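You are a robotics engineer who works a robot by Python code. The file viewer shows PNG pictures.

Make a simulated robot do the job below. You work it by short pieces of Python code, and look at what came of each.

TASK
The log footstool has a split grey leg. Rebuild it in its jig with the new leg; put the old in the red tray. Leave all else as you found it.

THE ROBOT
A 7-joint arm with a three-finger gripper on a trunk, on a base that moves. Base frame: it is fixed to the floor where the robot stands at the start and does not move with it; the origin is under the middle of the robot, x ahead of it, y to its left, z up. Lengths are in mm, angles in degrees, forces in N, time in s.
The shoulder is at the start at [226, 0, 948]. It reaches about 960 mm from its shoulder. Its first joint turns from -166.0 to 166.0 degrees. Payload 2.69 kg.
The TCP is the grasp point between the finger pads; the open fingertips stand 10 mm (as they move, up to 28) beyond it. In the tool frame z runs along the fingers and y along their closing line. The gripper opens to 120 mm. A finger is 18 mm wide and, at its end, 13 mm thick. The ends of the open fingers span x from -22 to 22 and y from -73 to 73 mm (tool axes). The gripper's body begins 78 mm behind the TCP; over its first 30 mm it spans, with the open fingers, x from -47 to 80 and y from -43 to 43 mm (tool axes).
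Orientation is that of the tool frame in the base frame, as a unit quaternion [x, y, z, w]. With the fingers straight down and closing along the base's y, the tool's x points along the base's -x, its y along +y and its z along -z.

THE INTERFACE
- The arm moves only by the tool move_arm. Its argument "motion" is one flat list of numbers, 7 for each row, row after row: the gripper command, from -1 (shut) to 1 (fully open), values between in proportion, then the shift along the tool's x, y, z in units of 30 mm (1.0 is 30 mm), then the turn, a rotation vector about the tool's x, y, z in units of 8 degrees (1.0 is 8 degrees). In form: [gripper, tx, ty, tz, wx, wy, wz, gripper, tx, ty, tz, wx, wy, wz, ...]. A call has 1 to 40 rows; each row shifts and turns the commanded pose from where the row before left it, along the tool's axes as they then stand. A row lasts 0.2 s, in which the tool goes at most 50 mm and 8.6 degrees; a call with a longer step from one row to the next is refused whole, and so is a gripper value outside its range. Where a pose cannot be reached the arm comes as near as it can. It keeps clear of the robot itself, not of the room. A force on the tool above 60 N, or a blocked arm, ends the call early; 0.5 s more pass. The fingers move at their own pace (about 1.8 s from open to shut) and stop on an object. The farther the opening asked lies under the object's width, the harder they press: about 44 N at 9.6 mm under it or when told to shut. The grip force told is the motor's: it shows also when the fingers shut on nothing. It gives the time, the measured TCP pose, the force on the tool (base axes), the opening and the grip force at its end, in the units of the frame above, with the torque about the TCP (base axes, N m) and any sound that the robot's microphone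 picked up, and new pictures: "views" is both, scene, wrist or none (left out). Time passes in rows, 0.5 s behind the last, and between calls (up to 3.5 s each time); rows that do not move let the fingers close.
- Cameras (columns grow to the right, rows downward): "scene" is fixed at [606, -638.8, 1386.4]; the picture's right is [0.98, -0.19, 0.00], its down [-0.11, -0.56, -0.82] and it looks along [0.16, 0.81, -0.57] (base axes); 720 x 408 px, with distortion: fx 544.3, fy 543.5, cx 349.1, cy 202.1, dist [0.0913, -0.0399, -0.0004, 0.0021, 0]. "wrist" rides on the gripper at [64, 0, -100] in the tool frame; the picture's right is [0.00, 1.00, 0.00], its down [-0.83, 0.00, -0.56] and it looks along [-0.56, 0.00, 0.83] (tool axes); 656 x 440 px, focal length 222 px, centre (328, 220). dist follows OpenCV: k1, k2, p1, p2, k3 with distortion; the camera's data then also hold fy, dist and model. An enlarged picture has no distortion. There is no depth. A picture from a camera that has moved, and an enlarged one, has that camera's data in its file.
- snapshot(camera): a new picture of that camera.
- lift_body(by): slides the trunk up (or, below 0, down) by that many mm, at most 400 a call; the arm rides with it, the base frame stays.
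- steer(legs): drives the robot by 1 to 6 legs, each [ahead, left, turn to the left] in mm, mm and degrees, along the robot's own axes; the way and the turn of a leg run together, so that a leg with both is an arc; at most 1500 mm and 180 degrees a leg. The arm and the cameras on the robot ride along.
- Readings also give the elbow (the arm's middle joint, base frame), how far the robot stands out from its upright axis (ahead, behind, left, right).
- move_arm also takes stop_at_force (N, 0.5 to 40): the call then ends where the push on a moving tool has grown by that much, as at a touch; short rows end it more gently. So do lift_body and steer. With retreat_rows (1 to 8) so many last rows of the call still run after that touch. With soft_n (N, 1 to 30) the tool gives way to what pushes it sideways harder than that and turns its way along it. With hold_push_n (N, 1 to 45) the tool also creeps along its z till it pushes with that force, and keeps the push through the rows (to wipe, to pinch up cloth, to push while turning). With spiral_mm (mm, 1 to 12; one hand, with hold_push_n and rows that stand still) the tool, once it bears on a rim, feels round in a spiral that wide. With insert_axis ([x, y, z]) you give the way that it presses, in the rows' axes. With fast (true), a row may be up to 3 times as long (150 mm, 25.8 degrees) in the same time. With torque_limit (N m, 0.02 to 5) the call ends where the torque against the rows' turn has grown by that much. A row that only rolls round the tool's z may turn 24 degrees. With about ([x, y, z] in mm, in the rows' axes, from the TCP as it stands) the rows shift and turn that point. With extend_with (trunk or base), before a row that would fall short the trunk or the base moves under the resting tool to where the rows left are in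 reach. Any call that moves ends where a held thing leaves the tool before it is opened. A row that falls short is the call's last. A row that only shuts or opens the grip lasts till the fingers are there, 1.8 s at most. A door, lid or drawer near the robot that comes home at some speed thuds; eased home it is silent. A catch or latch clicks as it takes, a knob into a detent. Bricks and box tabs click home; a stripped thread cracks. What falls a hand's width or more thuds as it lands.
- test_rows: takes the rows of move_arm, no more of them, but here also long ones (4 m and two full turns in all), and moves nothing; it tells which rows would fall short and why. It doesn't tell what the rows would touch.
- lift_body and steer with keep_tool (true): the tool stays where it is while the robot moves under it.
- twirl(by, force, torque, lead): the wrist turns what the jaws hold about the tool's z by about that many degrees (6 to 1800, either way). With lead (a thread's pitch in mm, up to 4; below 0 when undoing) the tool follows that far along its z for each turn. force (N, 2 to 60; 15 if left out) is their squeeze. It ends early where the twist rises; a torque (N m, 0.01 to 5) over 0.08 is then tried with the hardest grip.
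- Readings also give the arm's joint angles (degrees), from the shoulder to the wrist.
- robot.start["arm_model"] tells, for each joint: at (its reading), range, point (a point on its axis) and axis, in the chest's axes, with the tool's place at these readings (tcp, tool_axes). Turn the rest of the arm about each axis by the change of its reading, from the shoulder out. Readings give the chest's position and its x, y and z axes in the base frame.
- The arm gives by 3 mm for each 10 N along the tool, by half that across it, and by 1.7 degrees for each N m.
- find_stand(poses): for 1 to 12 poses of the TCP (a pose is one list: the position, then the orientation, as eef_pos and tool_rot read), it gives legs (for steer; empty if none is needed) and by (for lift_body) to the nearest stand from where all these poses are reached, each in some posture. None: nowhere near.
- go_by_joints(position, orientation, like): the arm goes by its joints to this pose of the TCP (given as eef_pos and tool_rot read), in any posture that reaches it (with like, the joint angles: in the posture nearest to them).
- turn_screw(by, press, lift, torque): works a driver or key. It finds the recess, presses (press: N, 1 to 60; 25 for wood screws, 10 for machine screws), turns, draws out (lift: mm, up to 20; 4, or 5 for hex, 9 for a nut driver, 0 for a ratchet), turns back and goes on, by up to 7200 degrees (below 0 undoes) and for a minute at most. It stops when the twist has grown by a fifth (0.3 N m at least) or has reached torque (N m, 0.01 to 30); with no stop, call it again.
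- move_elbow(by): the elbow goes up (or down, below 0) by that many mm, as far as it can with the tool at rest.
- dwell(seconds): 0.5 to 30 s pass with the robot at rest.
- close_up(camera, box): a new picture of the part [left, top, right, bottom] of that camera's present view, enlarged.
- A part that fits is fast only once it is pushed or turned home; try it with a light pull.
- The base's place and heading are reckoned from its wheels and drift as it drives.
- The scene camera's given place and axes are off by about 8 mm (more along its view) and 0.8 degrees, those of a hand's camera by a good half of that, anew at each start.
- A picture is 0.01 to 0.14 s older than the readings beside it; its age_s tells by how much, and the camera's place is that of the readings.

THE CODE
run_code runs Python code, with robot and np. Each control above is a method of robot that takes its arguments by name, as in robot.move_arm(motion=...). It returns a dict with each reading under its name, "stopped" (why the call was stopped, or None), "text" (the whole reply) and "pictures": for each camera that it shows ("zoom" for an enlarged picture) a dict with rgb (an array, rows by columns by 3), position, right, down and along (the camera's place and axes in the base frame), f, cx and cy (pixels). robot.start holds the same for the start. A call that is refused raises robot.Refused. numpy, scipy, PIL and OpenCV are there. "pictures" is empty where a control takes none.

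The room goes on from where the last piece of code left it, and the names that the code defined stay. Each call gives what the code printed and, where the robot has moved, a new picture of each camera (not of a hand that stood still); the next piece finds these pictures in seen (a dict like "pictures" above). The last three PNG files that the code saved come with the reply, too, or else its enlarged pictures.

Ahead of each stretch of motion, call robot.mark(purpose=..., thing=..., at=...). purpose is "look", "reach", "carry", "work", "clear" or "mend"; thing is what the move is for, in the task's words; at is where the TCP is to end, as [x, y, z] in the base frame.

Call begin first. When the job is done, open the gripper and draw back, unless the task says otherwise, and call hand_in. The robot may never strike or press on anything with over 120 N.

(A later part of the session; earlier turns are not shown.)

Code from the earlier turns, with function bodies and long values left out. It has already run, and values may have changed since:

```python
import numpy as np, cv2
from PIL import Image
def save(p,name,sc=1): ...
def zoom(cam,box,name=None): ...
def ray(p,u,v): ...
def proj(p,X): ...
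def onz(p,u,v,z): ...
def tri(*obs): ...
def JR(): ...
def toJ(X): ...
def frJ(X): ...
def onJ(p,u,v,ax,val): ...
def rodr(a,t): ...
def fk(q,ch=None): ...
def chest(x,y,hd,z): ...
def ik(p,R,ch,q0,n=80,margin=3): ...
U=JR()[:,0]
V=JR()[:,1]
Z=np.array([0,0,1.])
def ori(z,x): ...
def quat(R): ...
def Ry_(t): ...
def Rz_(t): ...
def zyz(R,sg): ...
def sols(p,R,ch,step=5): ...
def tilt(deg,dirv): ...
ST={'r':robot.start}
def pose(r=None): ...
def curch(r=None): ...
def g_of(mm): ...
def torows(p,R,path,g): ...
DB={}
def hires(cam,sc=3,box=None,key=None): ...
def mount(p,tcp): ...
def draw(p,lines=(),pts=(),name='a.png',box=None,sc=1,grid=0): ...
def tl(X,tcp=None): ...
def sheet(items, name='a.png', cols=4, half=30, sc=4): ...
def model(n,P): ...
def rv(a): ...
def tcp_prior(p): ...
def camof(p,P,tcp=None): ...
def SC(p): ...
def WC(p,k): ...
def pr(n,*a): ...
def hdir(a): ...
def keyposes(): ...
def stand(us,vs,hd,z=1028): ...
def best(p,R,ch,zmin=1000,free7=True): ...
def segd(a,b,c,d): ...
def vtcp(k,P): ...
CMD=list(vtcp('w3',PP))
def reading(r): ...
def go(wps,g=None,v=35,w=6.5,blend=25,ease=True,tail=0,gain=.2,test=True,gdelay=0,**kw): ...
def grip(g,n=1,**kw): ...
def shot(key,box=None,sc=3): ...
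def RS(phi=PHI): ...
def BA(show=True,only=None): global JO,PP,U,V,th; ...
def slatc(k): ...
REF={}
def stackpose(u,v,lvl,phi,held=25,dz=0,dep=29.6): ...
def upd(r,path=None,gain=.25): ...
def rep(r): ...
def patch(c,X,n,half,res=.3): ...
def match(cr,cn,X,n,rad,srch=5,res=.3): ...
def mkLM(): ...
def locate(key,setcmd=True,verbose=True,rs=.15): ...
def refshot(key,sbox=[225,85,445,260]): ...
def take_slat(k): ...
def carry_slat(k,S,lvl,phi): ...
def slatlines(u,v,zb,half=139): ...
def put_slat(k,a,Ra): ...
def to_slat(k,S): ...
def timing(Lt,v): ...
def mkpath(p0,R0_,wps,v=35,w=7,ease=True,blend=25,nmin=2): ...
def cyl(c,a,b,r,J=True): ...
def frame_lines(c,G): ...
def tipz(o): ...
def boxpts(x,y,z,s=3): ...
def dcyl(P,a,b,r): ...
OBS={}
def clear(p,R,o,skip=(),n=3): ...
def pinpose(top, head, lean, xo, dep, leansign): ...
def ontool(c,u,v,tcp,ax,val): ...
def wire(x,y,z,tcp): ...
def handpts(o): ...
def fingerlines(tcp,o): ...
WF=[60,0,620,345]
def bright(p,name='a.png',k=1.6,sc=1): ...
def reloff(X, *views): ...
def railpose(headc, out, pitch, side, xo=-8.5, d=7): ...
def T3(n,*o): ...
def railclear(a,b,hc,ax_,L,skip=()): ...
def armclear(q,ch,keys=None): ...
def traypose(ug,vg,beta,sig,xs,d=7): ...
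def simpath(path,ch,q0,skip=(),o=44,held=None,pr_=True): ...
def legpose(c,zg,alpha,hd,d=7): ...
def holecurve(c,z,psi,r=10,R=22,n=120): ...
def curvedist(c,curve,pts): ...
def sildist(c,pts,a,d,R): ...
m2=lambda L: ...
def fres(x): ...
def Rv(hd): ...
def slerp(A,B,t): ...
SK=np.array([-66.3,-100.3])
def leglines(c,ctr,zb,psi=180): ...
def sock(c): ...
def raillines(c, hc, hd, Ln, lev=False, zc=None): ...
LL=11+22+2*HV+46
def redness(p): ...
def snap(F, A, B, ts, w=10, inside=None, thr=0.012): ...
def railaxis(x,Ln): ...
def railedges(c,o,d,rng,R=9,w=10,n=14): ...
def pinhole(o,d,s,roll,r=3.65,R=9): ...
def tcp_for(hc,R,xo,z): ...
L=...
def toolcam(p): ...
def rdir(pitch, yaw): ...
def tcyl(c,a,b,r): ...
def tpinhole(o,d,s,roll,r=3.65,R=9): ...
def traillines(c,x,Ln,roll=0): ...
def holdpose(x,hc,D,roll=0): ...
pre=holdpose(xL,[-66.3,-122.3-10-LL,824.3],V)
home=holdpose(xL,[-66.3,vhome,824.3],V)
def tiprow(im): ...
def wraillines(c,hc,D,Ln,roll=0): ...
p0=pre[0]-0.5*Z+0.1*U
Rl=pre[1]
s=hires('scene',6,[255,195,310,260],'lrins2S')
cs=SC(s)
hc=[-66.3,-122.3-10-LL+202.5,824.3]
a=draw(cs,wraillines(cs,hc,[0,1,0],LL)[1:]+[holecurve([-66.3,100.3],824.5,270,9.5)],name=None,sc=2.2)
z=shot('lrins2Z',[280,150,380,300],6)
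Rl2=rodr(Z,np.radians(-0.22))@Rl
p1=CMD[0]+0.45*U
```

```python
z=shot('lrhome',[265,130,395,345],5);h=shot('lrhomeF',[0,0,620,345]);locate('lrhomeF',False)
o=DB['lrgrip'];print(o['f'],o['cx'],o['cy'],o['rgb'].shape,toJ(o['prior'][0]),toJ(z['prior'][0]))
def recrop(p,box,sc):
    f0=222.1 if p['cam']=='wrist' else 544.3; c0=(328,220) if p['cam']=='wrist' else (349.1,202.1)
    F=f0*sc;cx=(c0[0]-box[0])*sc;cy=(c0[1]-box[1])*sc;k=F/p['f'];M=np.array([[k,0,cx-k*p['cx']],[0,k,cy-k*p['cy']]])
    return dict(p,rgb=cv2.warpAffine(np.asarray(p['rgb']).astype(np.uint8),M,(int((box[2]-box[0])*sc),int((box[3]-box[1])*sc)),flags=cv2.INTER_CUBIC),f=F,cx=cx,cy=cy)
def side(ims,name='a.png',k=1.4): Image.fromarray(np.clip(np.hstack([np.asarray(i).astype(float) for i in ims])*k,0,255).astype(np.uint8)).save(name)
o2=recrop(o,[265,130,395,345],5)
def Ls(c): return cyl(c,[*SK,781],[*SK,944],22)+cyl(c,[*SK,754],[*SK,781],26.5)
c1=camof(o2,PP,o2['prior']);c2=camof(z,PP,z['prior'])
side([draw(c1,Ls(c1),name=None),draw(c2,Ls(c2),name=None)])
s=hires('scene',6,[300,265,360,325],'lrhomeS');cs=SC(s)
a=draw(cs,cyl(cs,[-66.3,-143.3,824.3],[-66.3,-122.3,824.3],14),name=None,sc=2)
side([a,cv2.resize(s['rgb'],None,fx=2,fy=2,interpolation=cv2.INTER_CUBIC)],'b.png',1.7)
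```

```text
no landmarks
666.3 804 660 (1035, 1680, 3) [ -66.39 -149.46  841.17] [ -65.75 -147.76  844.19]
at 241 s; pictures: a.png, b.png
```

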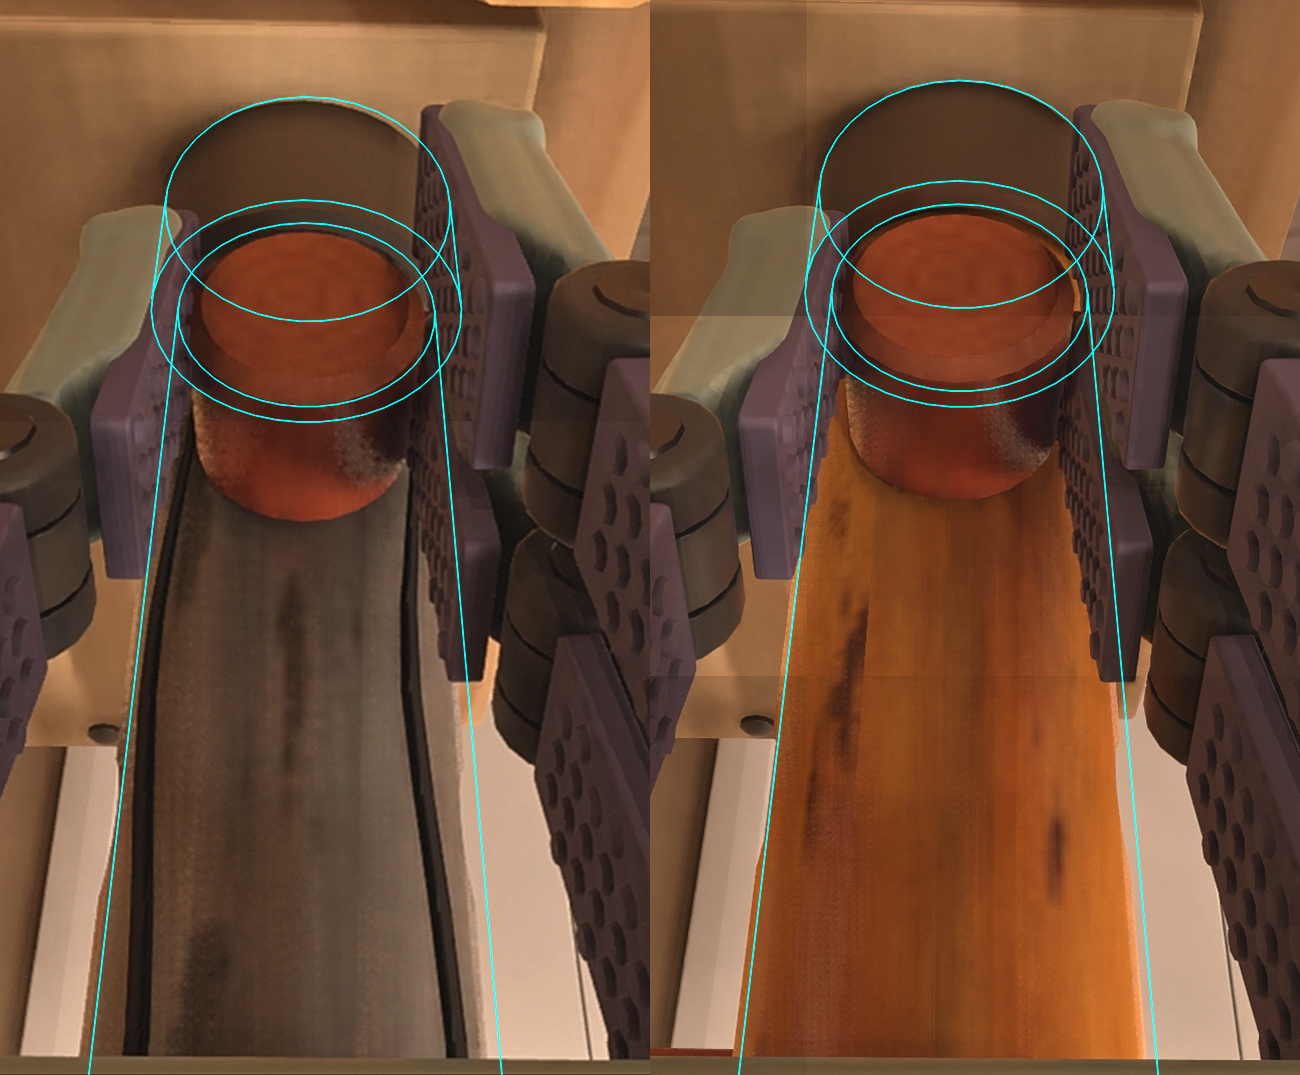

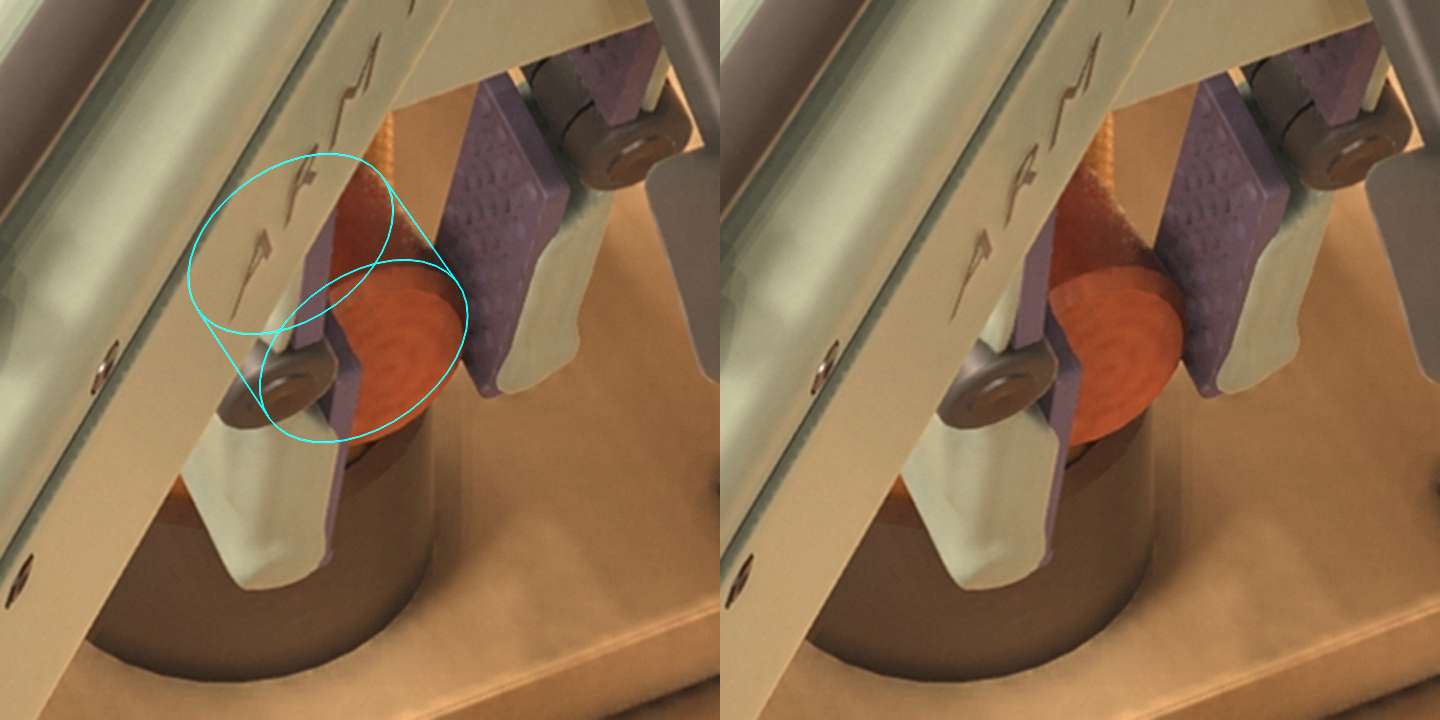

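```python
REF['lr2']=(CMD[0].copy(),CMD[1].copy())
for k in['pLpre','pLgrip','pLgripZ','pLup','pLupZ','pLblk','pLput']:
    p=DB[k];print(k,p['rgb'].shape,round(p['f']),toJ(p['prior'][0]),toJ(p['cmd'][0]),toJ(p['fit'][0]) if 'fit' in p else None,p['opening'])
B=[265,110,395,290]
side([recrop(DB[k],B,3.6)['rgb'] for k in['pLpre','pLgripZ','pLupZ']],'a.png',1.5)
side([recrop(DB[k],B,3.6)['rgb'] for k in['pLblk','pLput']],'b.png',1.5)
s=hires('scene',6,[420,330,520,408],'blkS');cs=SC(s)
L=[]
for c_ in([93.7,-319.6],[37.6,-292.4]): L+=cyl(cs,[*c_,770.6],[*c_,787.6],7)
draw(cs,L,name='c.png',sc=2)
```

```text
pLpre (1035, 1680, 3) 666 [-72.68 154.22 878.8 ] [-72.43 155.33 878.64] [-72.67 154.68 878.76] 21.3
pLgrip (1035, 1680, 3) 666 [-71.99 143.86 859.12] [-71.79 144.59 859.43] [-71.72 145.14 857.34] 14.3
Traceback (most recent call last):
  File "code115", line 3, in <module>
    p=DB[k];print(k,p['rgb'].shape,round(p['f']),toJ(p['prior'][0]),toJ(p['cmd'][0]),toJ(p['fit'][0]) if 'fit' in p else None,p['opening'])
                                                     ~^^^^^^^^^
KeyError: 'prior'
at 241 s; pictures: none, as the robot has not moved
```

```python
for k in['pLup','pLblk','pLput']:
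    p=DB[k];print(k,p['rgb'].shape,round(p['f']),toJ(p['prior'][0]),toJ(p['cmd'][0]),toJ(p['fit'][0]) if 'fit' in p else None,p['opening'])
B=[265,110,395,290]
side([recrop(dict(DB[k],cam='wrist'),B,3.6)['rgb'] for k in['pLpre','pLgrip','pLup']],'a.png',1.5)
side([recrop(dict(DB[k],cam='wrist'),B,3.6)['rgb'] for k in['pLblk','pLput']],'b.png',1.5)
s=hires('scene',6,[420,330,520,408],'blkS');cs=SC(s)
L=[]
for c_ in([93.7,-319.6],[37.6,-292.4]): L+=cyl(cs,[*c_,770.6],[*c_,787.6],7)
draw(cs,L,name='c.png',sc=2)
```

```text
pLup (1035, 1680, 3) 666 [-72.19 144.3  891.61] [-71.79 144.59 892.43] [-72.48 145.34 890.15] 14.3
pLblk (1035, 1680, 3) 666 [  81.39 -312.08  822.66] [  81.62 -311.79  823.53] None 14.3
pLput (1035, 1680, 3) 666 [  80.18 -311.49  798.49] [  81.06 -311.42  797.9 ] None 21.4
at 241 s; pictures: a.png, b.png, c.png
```

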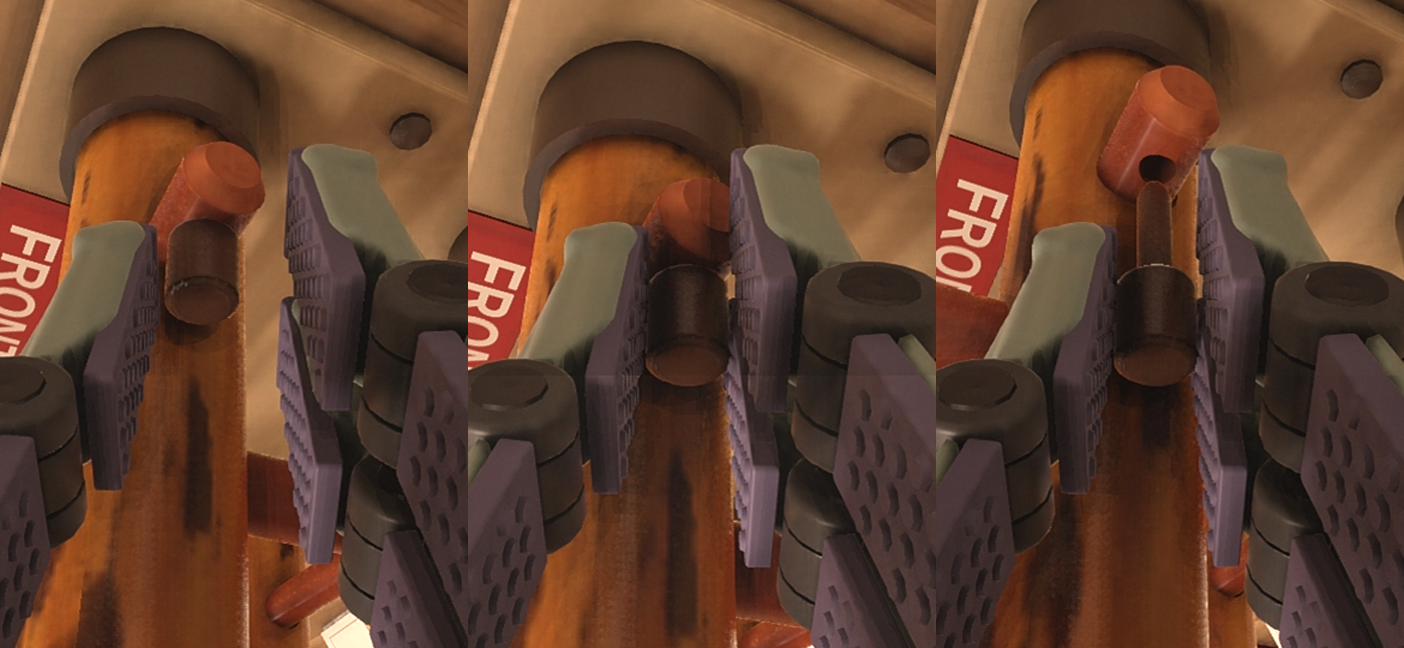

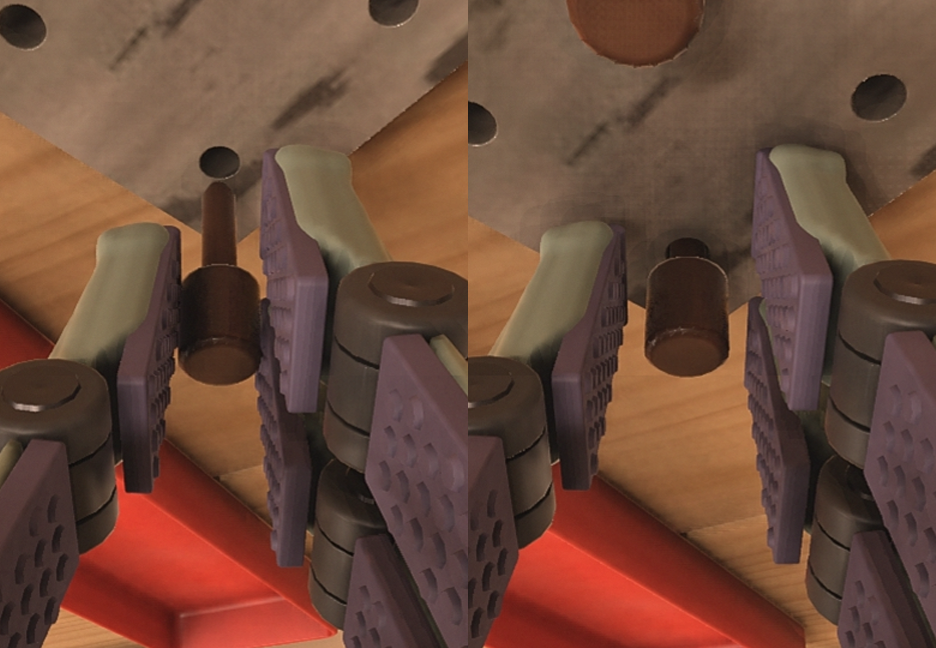

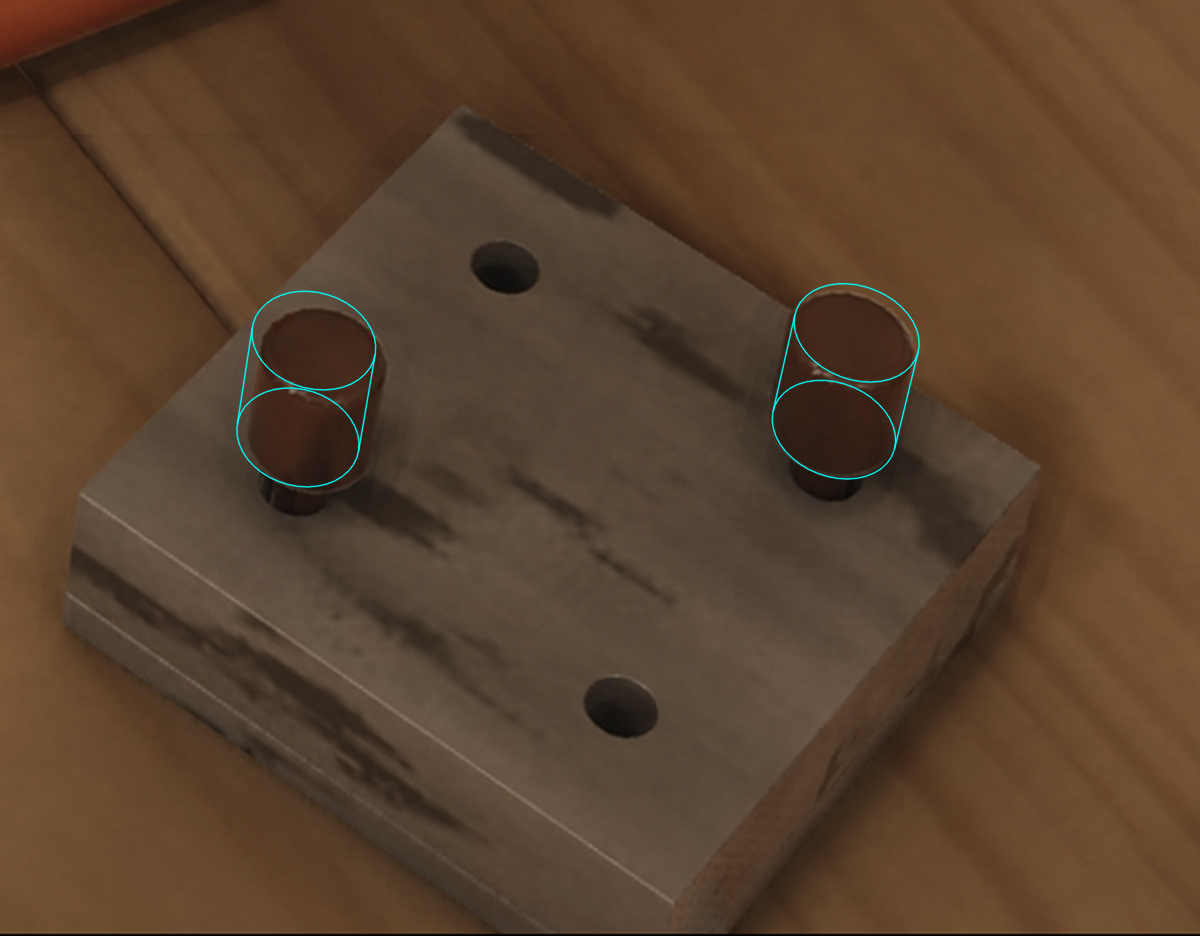

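```python
OBS['longF']=([-66.3,-122.3,824],[-66.3,146.3,824],9);OBS['lheadF']=([-66.3,-144.3,824],[-66.3,-122.3,824],14)
pP,RbL=REF['pLput']
pPh=pP+Z*26
wp3=[(CMD[0]-V*40+Z*18,CMD[1]),(frJ([-10,-275,880]),slerp(CMD[1],RbL,.5)),(pP+Z*58-U*5,RbL),(pPh,RbL)]
path=mkpath(CMD[0],CMD[1],wp3,v=32,w=6.8,blend=22)
q=simpath(path,curch(),ST['r']['joint angles'],o=35)
print('---')
pL,RL_=REF['pL']
wp4=[(pP+Z*40,RbL),(frJ([-40,-280,1000]),slerp(RbL,RL_,.3)),(frJ([-185,-60,1050]),slerp(RbL,RL_,.7)),(frJ([-185,160,1020]),RL_),(pL+Z*60+hdir(114)*25,RL_),(pL+Z*33,RL_)]
path=mkpath(pP,RbL,wp4,v=42,w=6.8,blend=28)
held=(np.array([[0,0,20]])+np.linspace(0,35,6)[:,None]*(RL_.T@-Z),4)
q=simpath(path,curch(),q,o=15,held=held,skip=['pinB'])
```

```text
[-66, -155, 849] [50, 89, -81, 104, 105, -88, -51] 1 (2.8, 'finger', 'lheadF') (41, 'fl', 'legFR')
[-65, -174, 857] [51, 90, -81, 103, 106, -88, -54] 2 (7.6, 'finger', 'lheadF') (62, 'fl', 'legFR')
[-62, -192, 864] [53, 91, -81, 102, 107, -88, -53] 2 (19.8, 'finger', 'lheadF') (81, 'fl', 'legFR')
[-56, -202, 866] [54, 94, -83, 102, 108, -84, -48] 5 (26.4, 'finger', 'lheadF') (91, 'fl', 'legFR')
[-49, -212, 868] [56, 96, -85, 102, 109, -80, -43] 5 (32.4, 'finger', 'lheadF') (100, 'fl', 'legFR')
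[-43, -222, 870] [57, 99, -86, 102, 110, -76, -38] 5 (40.6, 'finger', 'lheadF') (108, 'fl', 'legFR')
[-37, -232, 872] [58, 101, -88, 102, 111, -73, -33] 5 (50.5, 'finger', 'lheadF') (116, 'fl', 'legFR')
[-31, -241, 873] [58, 104, -90, 101, 111, -69, -28] 5 (62.1, 'finger', 'lheadF') (123, 'fl', 'legFR')
[-25, -251, 875] [59, 109, -94, 101, 114, -64, -24] 5 (68.5, 'finger', 'pinC') (130, 'fl', 'legFR')
[-19, -261, 877] [59, 111, -96, 101, 114, -61, -18] 6 (66.4, 'finger', 'pinC') (136, 'fl', 'legFR')
[-12, -271, 879] [59, 111, -96, 101, 112, -60, -11] 7 (66.3, 'finger', 'pinC') (142, 'fl', 'legFR')
[-4, -277, 878] [58, 111, -96, 100, 109, -60, -3] 8 (64.7, 'finger', 'pinC') (144, 'fl', 'legFR')
[5, -281, 876] [57, 111, -97, 100, 106, -60, 5] 8 (60.5, 'finger', 'pinC') (143, 'fl', 'legFR')
[15, -285, 873] [56, 110, -97, 99, 103, -60, 13] 8 (56.4, 'finger', 'pinC') (142, 'fl', 'legFR')
[24, -290, 870] [54, 112, -99, 98, 102, -58, 21] 8 (52.5, 'finger', 'pinC') (142, 'fl', 'legFR')
[34, -294, 868] [53, 112, -100, 97, 99, -59, 29] 8 (46.0, 'finger', 'pinC') (141, 'fl', 'legFR')
[43, -298, 865] [51, 111, -100, 95, 96, -61, 37] 8 (41.6, 'finger', 'pinC') (136, 'wrist', 'tenFR')
[53, -302, 862] [49, 110, -101, 93, 94, -62, 44] 7 (39.1, 'finger', 'pinC') (130, 'wrist', 'tenFR')
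[63, -306, 860] [46, 112, -103, 91, 94, -62, 51] 7 (39.2, 'finger', 'pinC') (126, 'wrist', 'tenFR')
[72, -310, 856] [45, 107, -99, 89, 88, -68, 57] 6 (42.0, 'finger', 'pinC') (123, 'wrist', 'tenFR')
[77, -311, 844] [43, 106, -100, 87, 86, -68, 60] 3 (30.2, 'finger', 'pinB') (117, 'wrist', 'tenFR')
[80, -311, 832] [43, 105, -101, 87, 85, -67, 61] 1 (19.7, 'finger', 'pinB') (112, 'wrist', 'tenFR')
[81, -311, 826] [43, 104, -102, 87, 85, -67, 61] 0 (14.8, 'finger', 'pinB') (110, 'wrist', 'tenFR')
[81, -311, 824] [43, 104, -102, 87, 84, -67, 61] 0 (13.5, 'finger', 'pinB') (109, 'wrist', 'tenFR')
---
[81, -311, 810] [42, 103, -103, 87, 83, -66, 62] 1 (25.4, 'finger', 'pinC') (104, 'wrist', 'tenFR') (44, 'pinC') 14
[77, -310, 837] [43, 105, -101, 88, 85, -68, 62] 2 (31.3, 'finger', 'pinC') (112, 'wrist', 'tenFR') (40, 'pinC') 41
[56, -305, 871] [46, 108, -98, 92, 87, -71, 64] 4 (48.9, 'finger', 'pinC') (120, 'wrist', 'tenFR') (32, 'pinC') 75
[32, -299, 903] [49, 111, -94, 96, 89, -75, 68] 4 (80.8, 'finger', 'pinC') (133, 'wrist', 'tenFR') (56, 'pinC') 108
[8, -292, 936] [52, 111, -88, 100, 89, -81, 71] 6 (97.9, 'body', 'legFR') (137, 'fl', 'tenFR') (90, 'pinC') 140
[-16, -286, 968] [54, 111, -82, 103, 90, -86, 74] 6 (103.0, 'body', 'tenFR') (146, 'fl', 'tenFR') (127, 'pinC') 172
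[-40, -275, 996] [56, 110, -76, 106, 91, -92, 77] 6 (110.6, 'body', 'tenFR') (157, 'fl', 'tenFR') (157, 'legFR') 200
[-62, -246, 1008] [55, 111, -73, 110, 93, -96, 84] 7 (106.6, 'link', 'tenFR') (151, 'fl', 'tenFR') (126, 'legFR') 212
[-84, -213, 1015] [53, 111, -70, 114, 95, -100, 92] 8 (79.4, 'finger', 'legFR') (147, 'fl', 'tenFR') (94, 'legFR') 220
[-106, -179, 1023] [50, 112, -67, 117, 97, -104, 100] 8 (57.8, 'finger', 'tenFR') (151, 'fl', 'tenFR') (70, 'legFR') 227
[-128, -146, 1031] [48, 115, -66, 119, 102, -105, 108] 8 (54.0, 'finger', 'tenFR') (162, 'fl', 'tenFR') (60, 'legFR') 235
[-151, -112, 1038] [44, 116, -64, 121, 105, -108, 116] 8 (65.7, 'finger', 'tenFR') (180, 'fl', 'tenFR') (68, 'legFR') 242
[-172, -79, 1046] [39, 118, -62, 121, 109, -110, 125] 9 (84.4, 'finger', 'tenFR') (203, 'fl', 'tenFR') (90, 'legFR') 250
[-184, -42, 1047] [33, 120, -64, 120, 112, -111, 132] 7 (103.2, 'finger', 'tenFR') (195, 'fl', 'peg0') (110, 'legFR') 251
[-185, -2, 1042] [25, 121, -67, 118, 113, -111, 139] 8 (96.8, 'finger', 'bearL') (176, 'fl', 'peg0') (110, 'bearL') 246
[-185, 38, 1037] [17, 122, -71, 114, 113, -111, 144] 8 (72.1, 'finger', 'bearL') (164, 'fl', 'peg0') (82, 'bearL') 241
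[-185, 79, 1031] [9, 122, -75, 110, 113, -112, 149] 8 (58.4, 'finger', 'bearL') (159, 'fl', 'peg0') (66, 'bearL') 235
[-185, 119, 1026] [1, 121, -78, 105, 113, -113, 153] 8 (50.2, 'finger', 'bearL') (163, 'fl', 'peg0') (65, 'bearL') 230
[-180, 153, 1016] [-6, 122, -84, 99, 113, -112, 155] 6 (48.4, 'finger', 'bearL') (167, 'fl', 'bearL') (65, 'bearL') 220
[-156, 162, 992] [-8, 120, -88, 97, 110, -109, 153] 4 (27.6, 'finger', 'bearL') (143, 'fl', 'bearL') (48, 'bearL') 196
[-127, 164, 964] [-9, 116, -90, 94, 105, -109, 150] 5 (19.6, 'finger', 'bearL') (114, 'fl', 'bearL') (35, 'bearL') 168
[-98, 166, 935] [-10, 114, -94, 90, 102, -106, 147] 4 (20.9, 'finger', 'legFL') (91, 'fl', 'bearL') (39, 'legFL') 139
[-81, 160, 913] [-10, 112, -96, 89, 99, -104, 146] 3 (13.2, 'finger', 'legFL') (73, 'fl', 'bearL') (26, 'longF') 118
[-75, 151, 900] [-9, 111, -97, 90, 98, -103, 145] 1 (6.3, 'finger', 'legFL') (58, 'fl', 'bearL') (10, 'longF') 104
[-72, 146, 894] [-8, 110, -97, 90, 98, -102, 145] 1 (2.8, 'finger', 'legFL') (51, 'fl', 'bearL') (4, 'longF') 98
[-72, 145, 892] [-8, 110, -97, 91, 97, -102, 145] 0 (2.0, 'finger', 'legFL') (48, 'fl', 'bearL') (2, 'longF') 97
at 241 s; pictures: none, as the robot has not moved
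```

```python
robot.mark(purpose='clear',thing='long front rail',at=wp3[0][0].tolist())
r=grip(g_of(35),1)
robot.mark(purpose='reach',thing='left pin',at=pP.tolist())
wp3[-1]=(pP+Z*21,RbL)
r=go(wp3,g=g_of(22),gdelay=5,v=34,w=7,blend=22,gain=0)
```

```text
t 241.9  J [ -67.44 -147.97  845.7 ] FJ [-0.52  0.36  0.2 ] T [0.03, -0.02, -0.01] open 34.7 gf 0.1 q [50, 88, -81, 105, 104, -88, -51] elbJ [-363. -416. 1012.]
    ['mean force: [-0.23, -0.21, 0.25]']
t 247.2  J [  80.14 -313.59  818.9 ] FJ [ 0.37  0.21 -0.4 ] T [0.01, 0.03, -0.01] open 22.0 gf 0.2 q [44, 94, -92, 87, 74, -76, 59] elbJ [-338. -399. 1049.]
   read-cmd (J axes) [-0.93 -2.18 -0.  ] rot [-0.05, 0.11, -0.16]
at 247 s; pictures: scene, wrist
```

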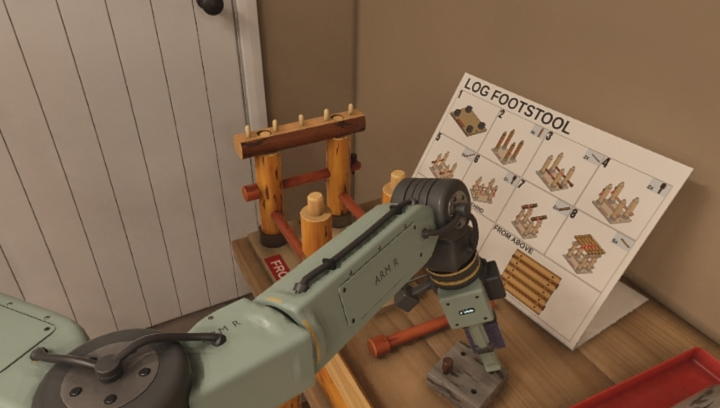

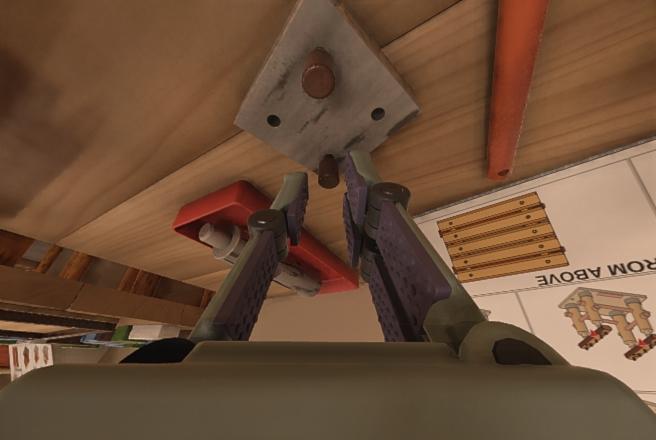

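```python
h=shot('pLpre2',[150,0,620,345]);z=shot('pLpre2Z',[295,135,365,225],6)
f_=locate('pLpre2',False)
def pinlines(c,top,d=(0,0,-1)):
    top=np.array(top,float);d=np.array(d,float)/np.linalg.norm(d)
    return cyl(c,top+d,top+17*d,7)+cyl(c,top+17*d,top+25*d,3.2)[1:]
c=camof(z,PP,z['prior']);print(toJ(z['prior'][0]))
a=draw(c,pinlines(c,[93.7,-319.6,787.4]),name=None,sc=1.7)
side([a,cv2.resize(z['rgb'],None,fx=1.7,fy=1.7,interpolation=cv2.INTER_CUBIC)],'a.png',1.8)
# where the pin was in the tool when it was pulled from the stool / put down
for k in('pLgrip','pLput'):
    t,R=DB[k]['prior'];top=[-66.3,131.9,850.3] if k=='pLgrip' else [93.7,-319.6,787.4];print(k,R.T@(frJ(top)-t))
t,R=z['prior'];print(R.T@(frJ([93.7,-319.6,787.4])-(t-21*Z)))
```

```text
locate pLpre2 J [  79.77 -312.42  818.79] fit-cmd [-1.29 -1.   -0.11] rot [0.04, 0.15, 0.01] sd [0.31, 0.21, 0.43] bA(2.5) bD(1.4) S8(2.0)
[  80.59 -312.49  819.07]
pLgrip [-8.76  0.29 13.28]
pLput [-10.17  -0.29  16.38]
[-9.57  0.36 15.63]
at 247 s; pictures: a.png
```

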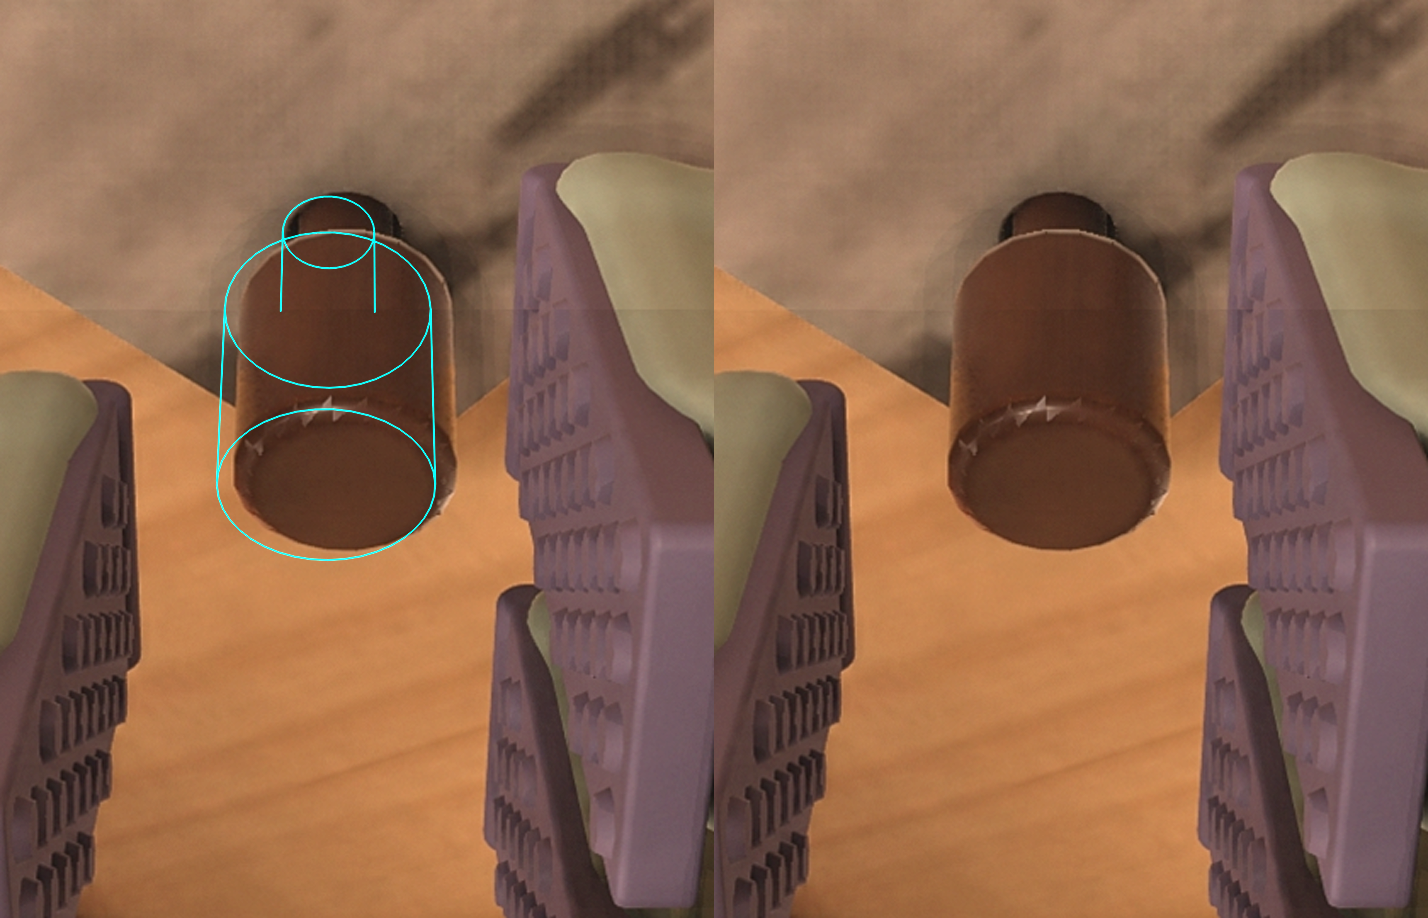

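```python
pP2=pP+RbL[:,1]*1.4-Z*0.7
r=go([(pP2+Z*14,RbL),(pP2,RbL)],v=6,blend=0,gain=0,stop_at_force=4)
if not r['stopped']:
    r=grip(g_of(8.5),1);r=grip(g_of(8.5),1)
z=shot('pLgrip2',[265,110,395,290],5)
side([recrop(dict(DB[k],cam='wrist'),B,5)['rgb'] for k in['pLgrip','pLgrip2']],'a.png',1.6)
```

```text
t 248.5  J [  80.57 -312.06  797.7 ] FJ [0.62 0.34 1.1 ] T [0.05, 0.03, 0.02] open 22.0 gf 0.1 q [44, 92, -93, 86, 72, -74, 60] elbJ [-335. -397. 1037.]
   read-cmd (J axes) [-1.18 -1.85  0.5 ] rot [-0.05, 0.11, -0.16]
t 249.3  J [  81.66 -312.26  797.2 ] FJ [ 1.07 -0.62  2.3 ] T [0.06, -0.01, 0.0] open 14.0 gf 21.6 q [44, 92, -93, 86, 72, -74, 60] elbJ [-335. -397. 1037.]
    ['mean force: [0.21, 0.7, 1.53]']
t 249.6  J [  81.66 -312.26  797.2 ] FJ [0.81 0.29 1.6 ] T [0.08, -0.01, -0.02] open 14.0 gf 21.5 q [44, 92, -93, 86, 72, -74, 60] elbJ [-335. -397. 1037.]
    ['mean force: [0.3, 1.02, 1.2]']
at 250 s; pictures: scene, wrist, a.png
```

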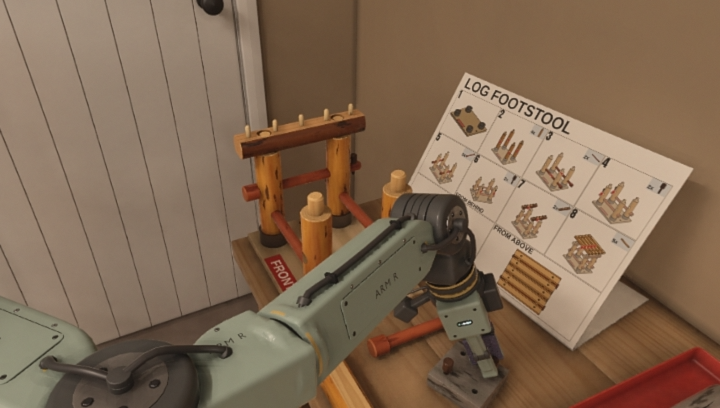

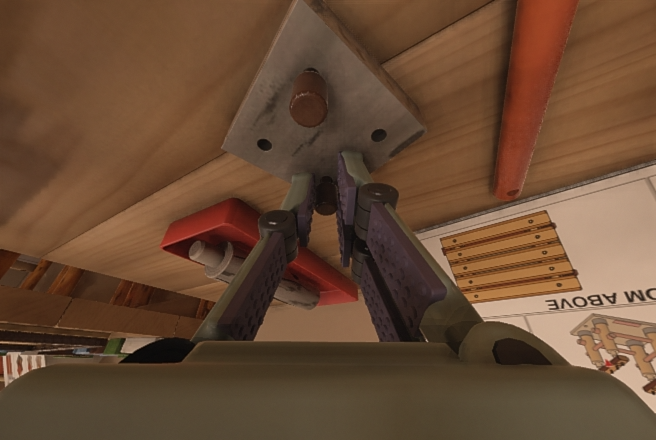

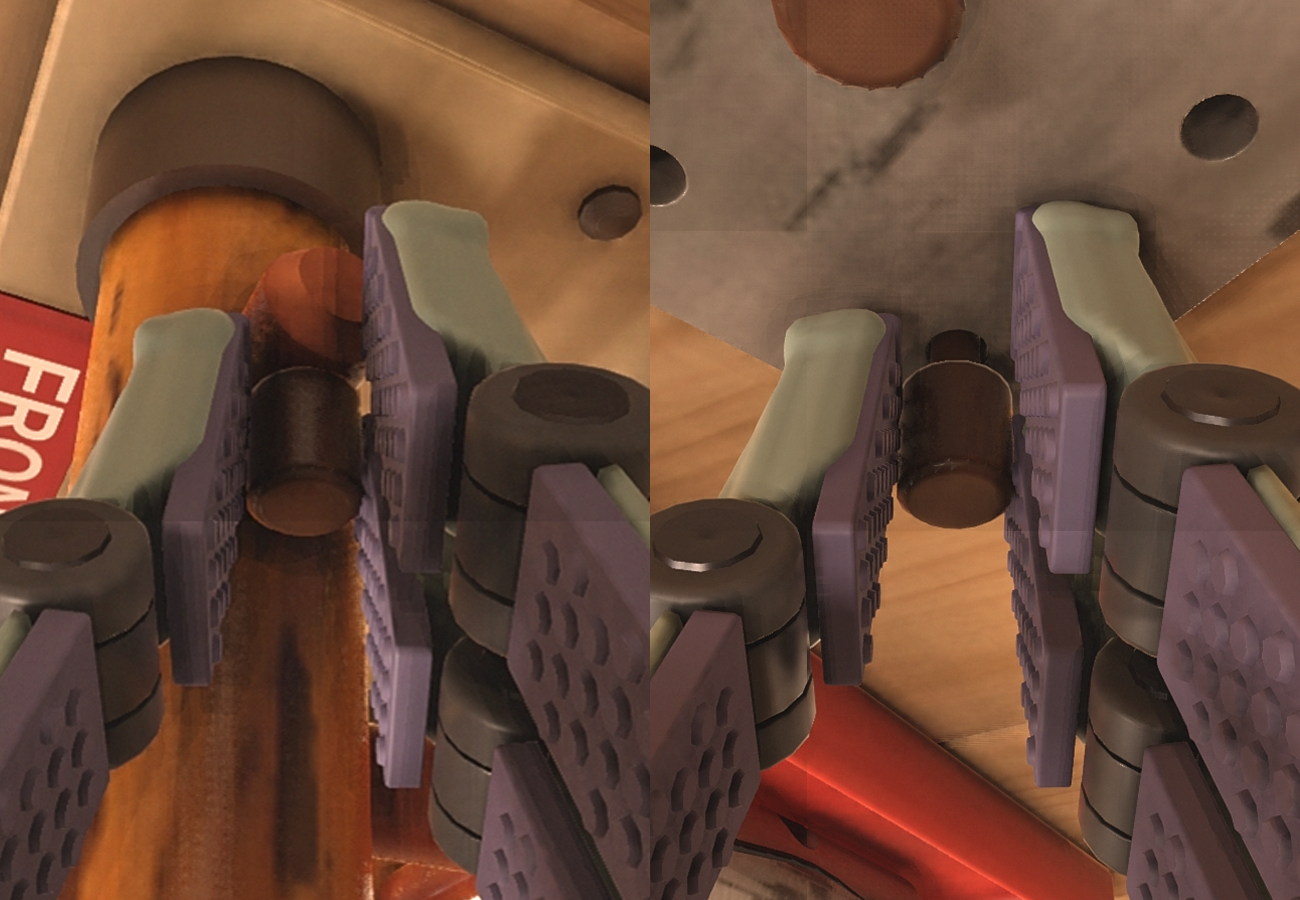

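```python
OBS.pop('pinB')
hovL=pL+Z*35+hdir(114)*1.5
wp4=[(pP2+Z*45,RbL),(frJ([-40,-280,1000]),slerp(RbL,RL_,.3)),(frJ([-185,-60,1050]),slerp(RbL,RL_,.7)),(frJ([-185,165,1020]),RL_),(pL+Z*66+hdir(114)*30,RL_),(hovL,RL_)]
robot.mark(purpose='carry',thing='left pin',at=pL.tolist())
path=mkpath(CMD[0],CMD[1],wp4,v=42,w=6.8,blend=22);print([np.round(toJ(a),1).tolist() for a,b in path[:4]])
r=go(wp4,v=42,w=6.8,blend=22,gain=0)
```

```text
[[81.8, -310.2, 809.6], [79.4, -309.6, 837.5], [59.2, -304.6, 871.4], [34.4, -298.5, 903.6]]
t 255.1  J [-73.06 143.91 895.2 ] FJ [ 0.11 -0.34  0.3 ] T [0.01, -0.01, 0.03] open 14.0 gf 21.6 q [-8, 111, -99, 91, 98, -100, 145] elbJ [-207. -118. 1153.]
   read-cmd (J axes) [-0.66 -2.05  0.77] rot [-0.17, 0.04, -0.13]
at 255 s; pictures: scene, wrist
```

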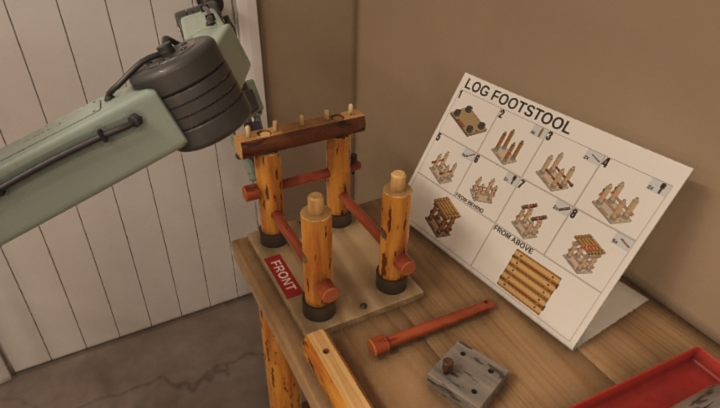

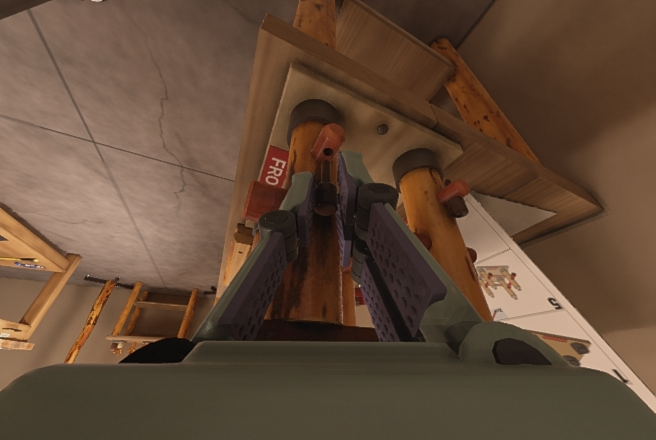

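```python
h=shot('pLhov2',WF);f_=locate('pLhov2',False)
B2=[298,112,358,222]
z=shot('pLhov2Z',B2,6)
o=DB['pLupZ'];print(o.keys())
side([recrop(dict(o,cam='wrist'),B2,10)['rgb'],recrop(z,B2,10)['rgb']],'a.png',1.9)
side([recrop(dict(DB['pLup'],cam='wrist'),[240,50,480,250],2.9)['rgb'],recrop(h,[240,50,480,250],2.9)['rgb']],'b.png',1.5)
```

```text
locate pLhov2 J [-73.1  145.58 894.43] fit-cmd [-0.7  -0.38  0.  ] rot [-0.08, 0.06, -0.09] sd [0.62, 1.04, 1.16] F0(0.1) F1(0.2)
dict_keys(['position', 'right', 'down', 'along', 'f', 'cx', 'cy', 'age_s', 'rgb'])
at 255 s; pictures: a.png, b.png
```

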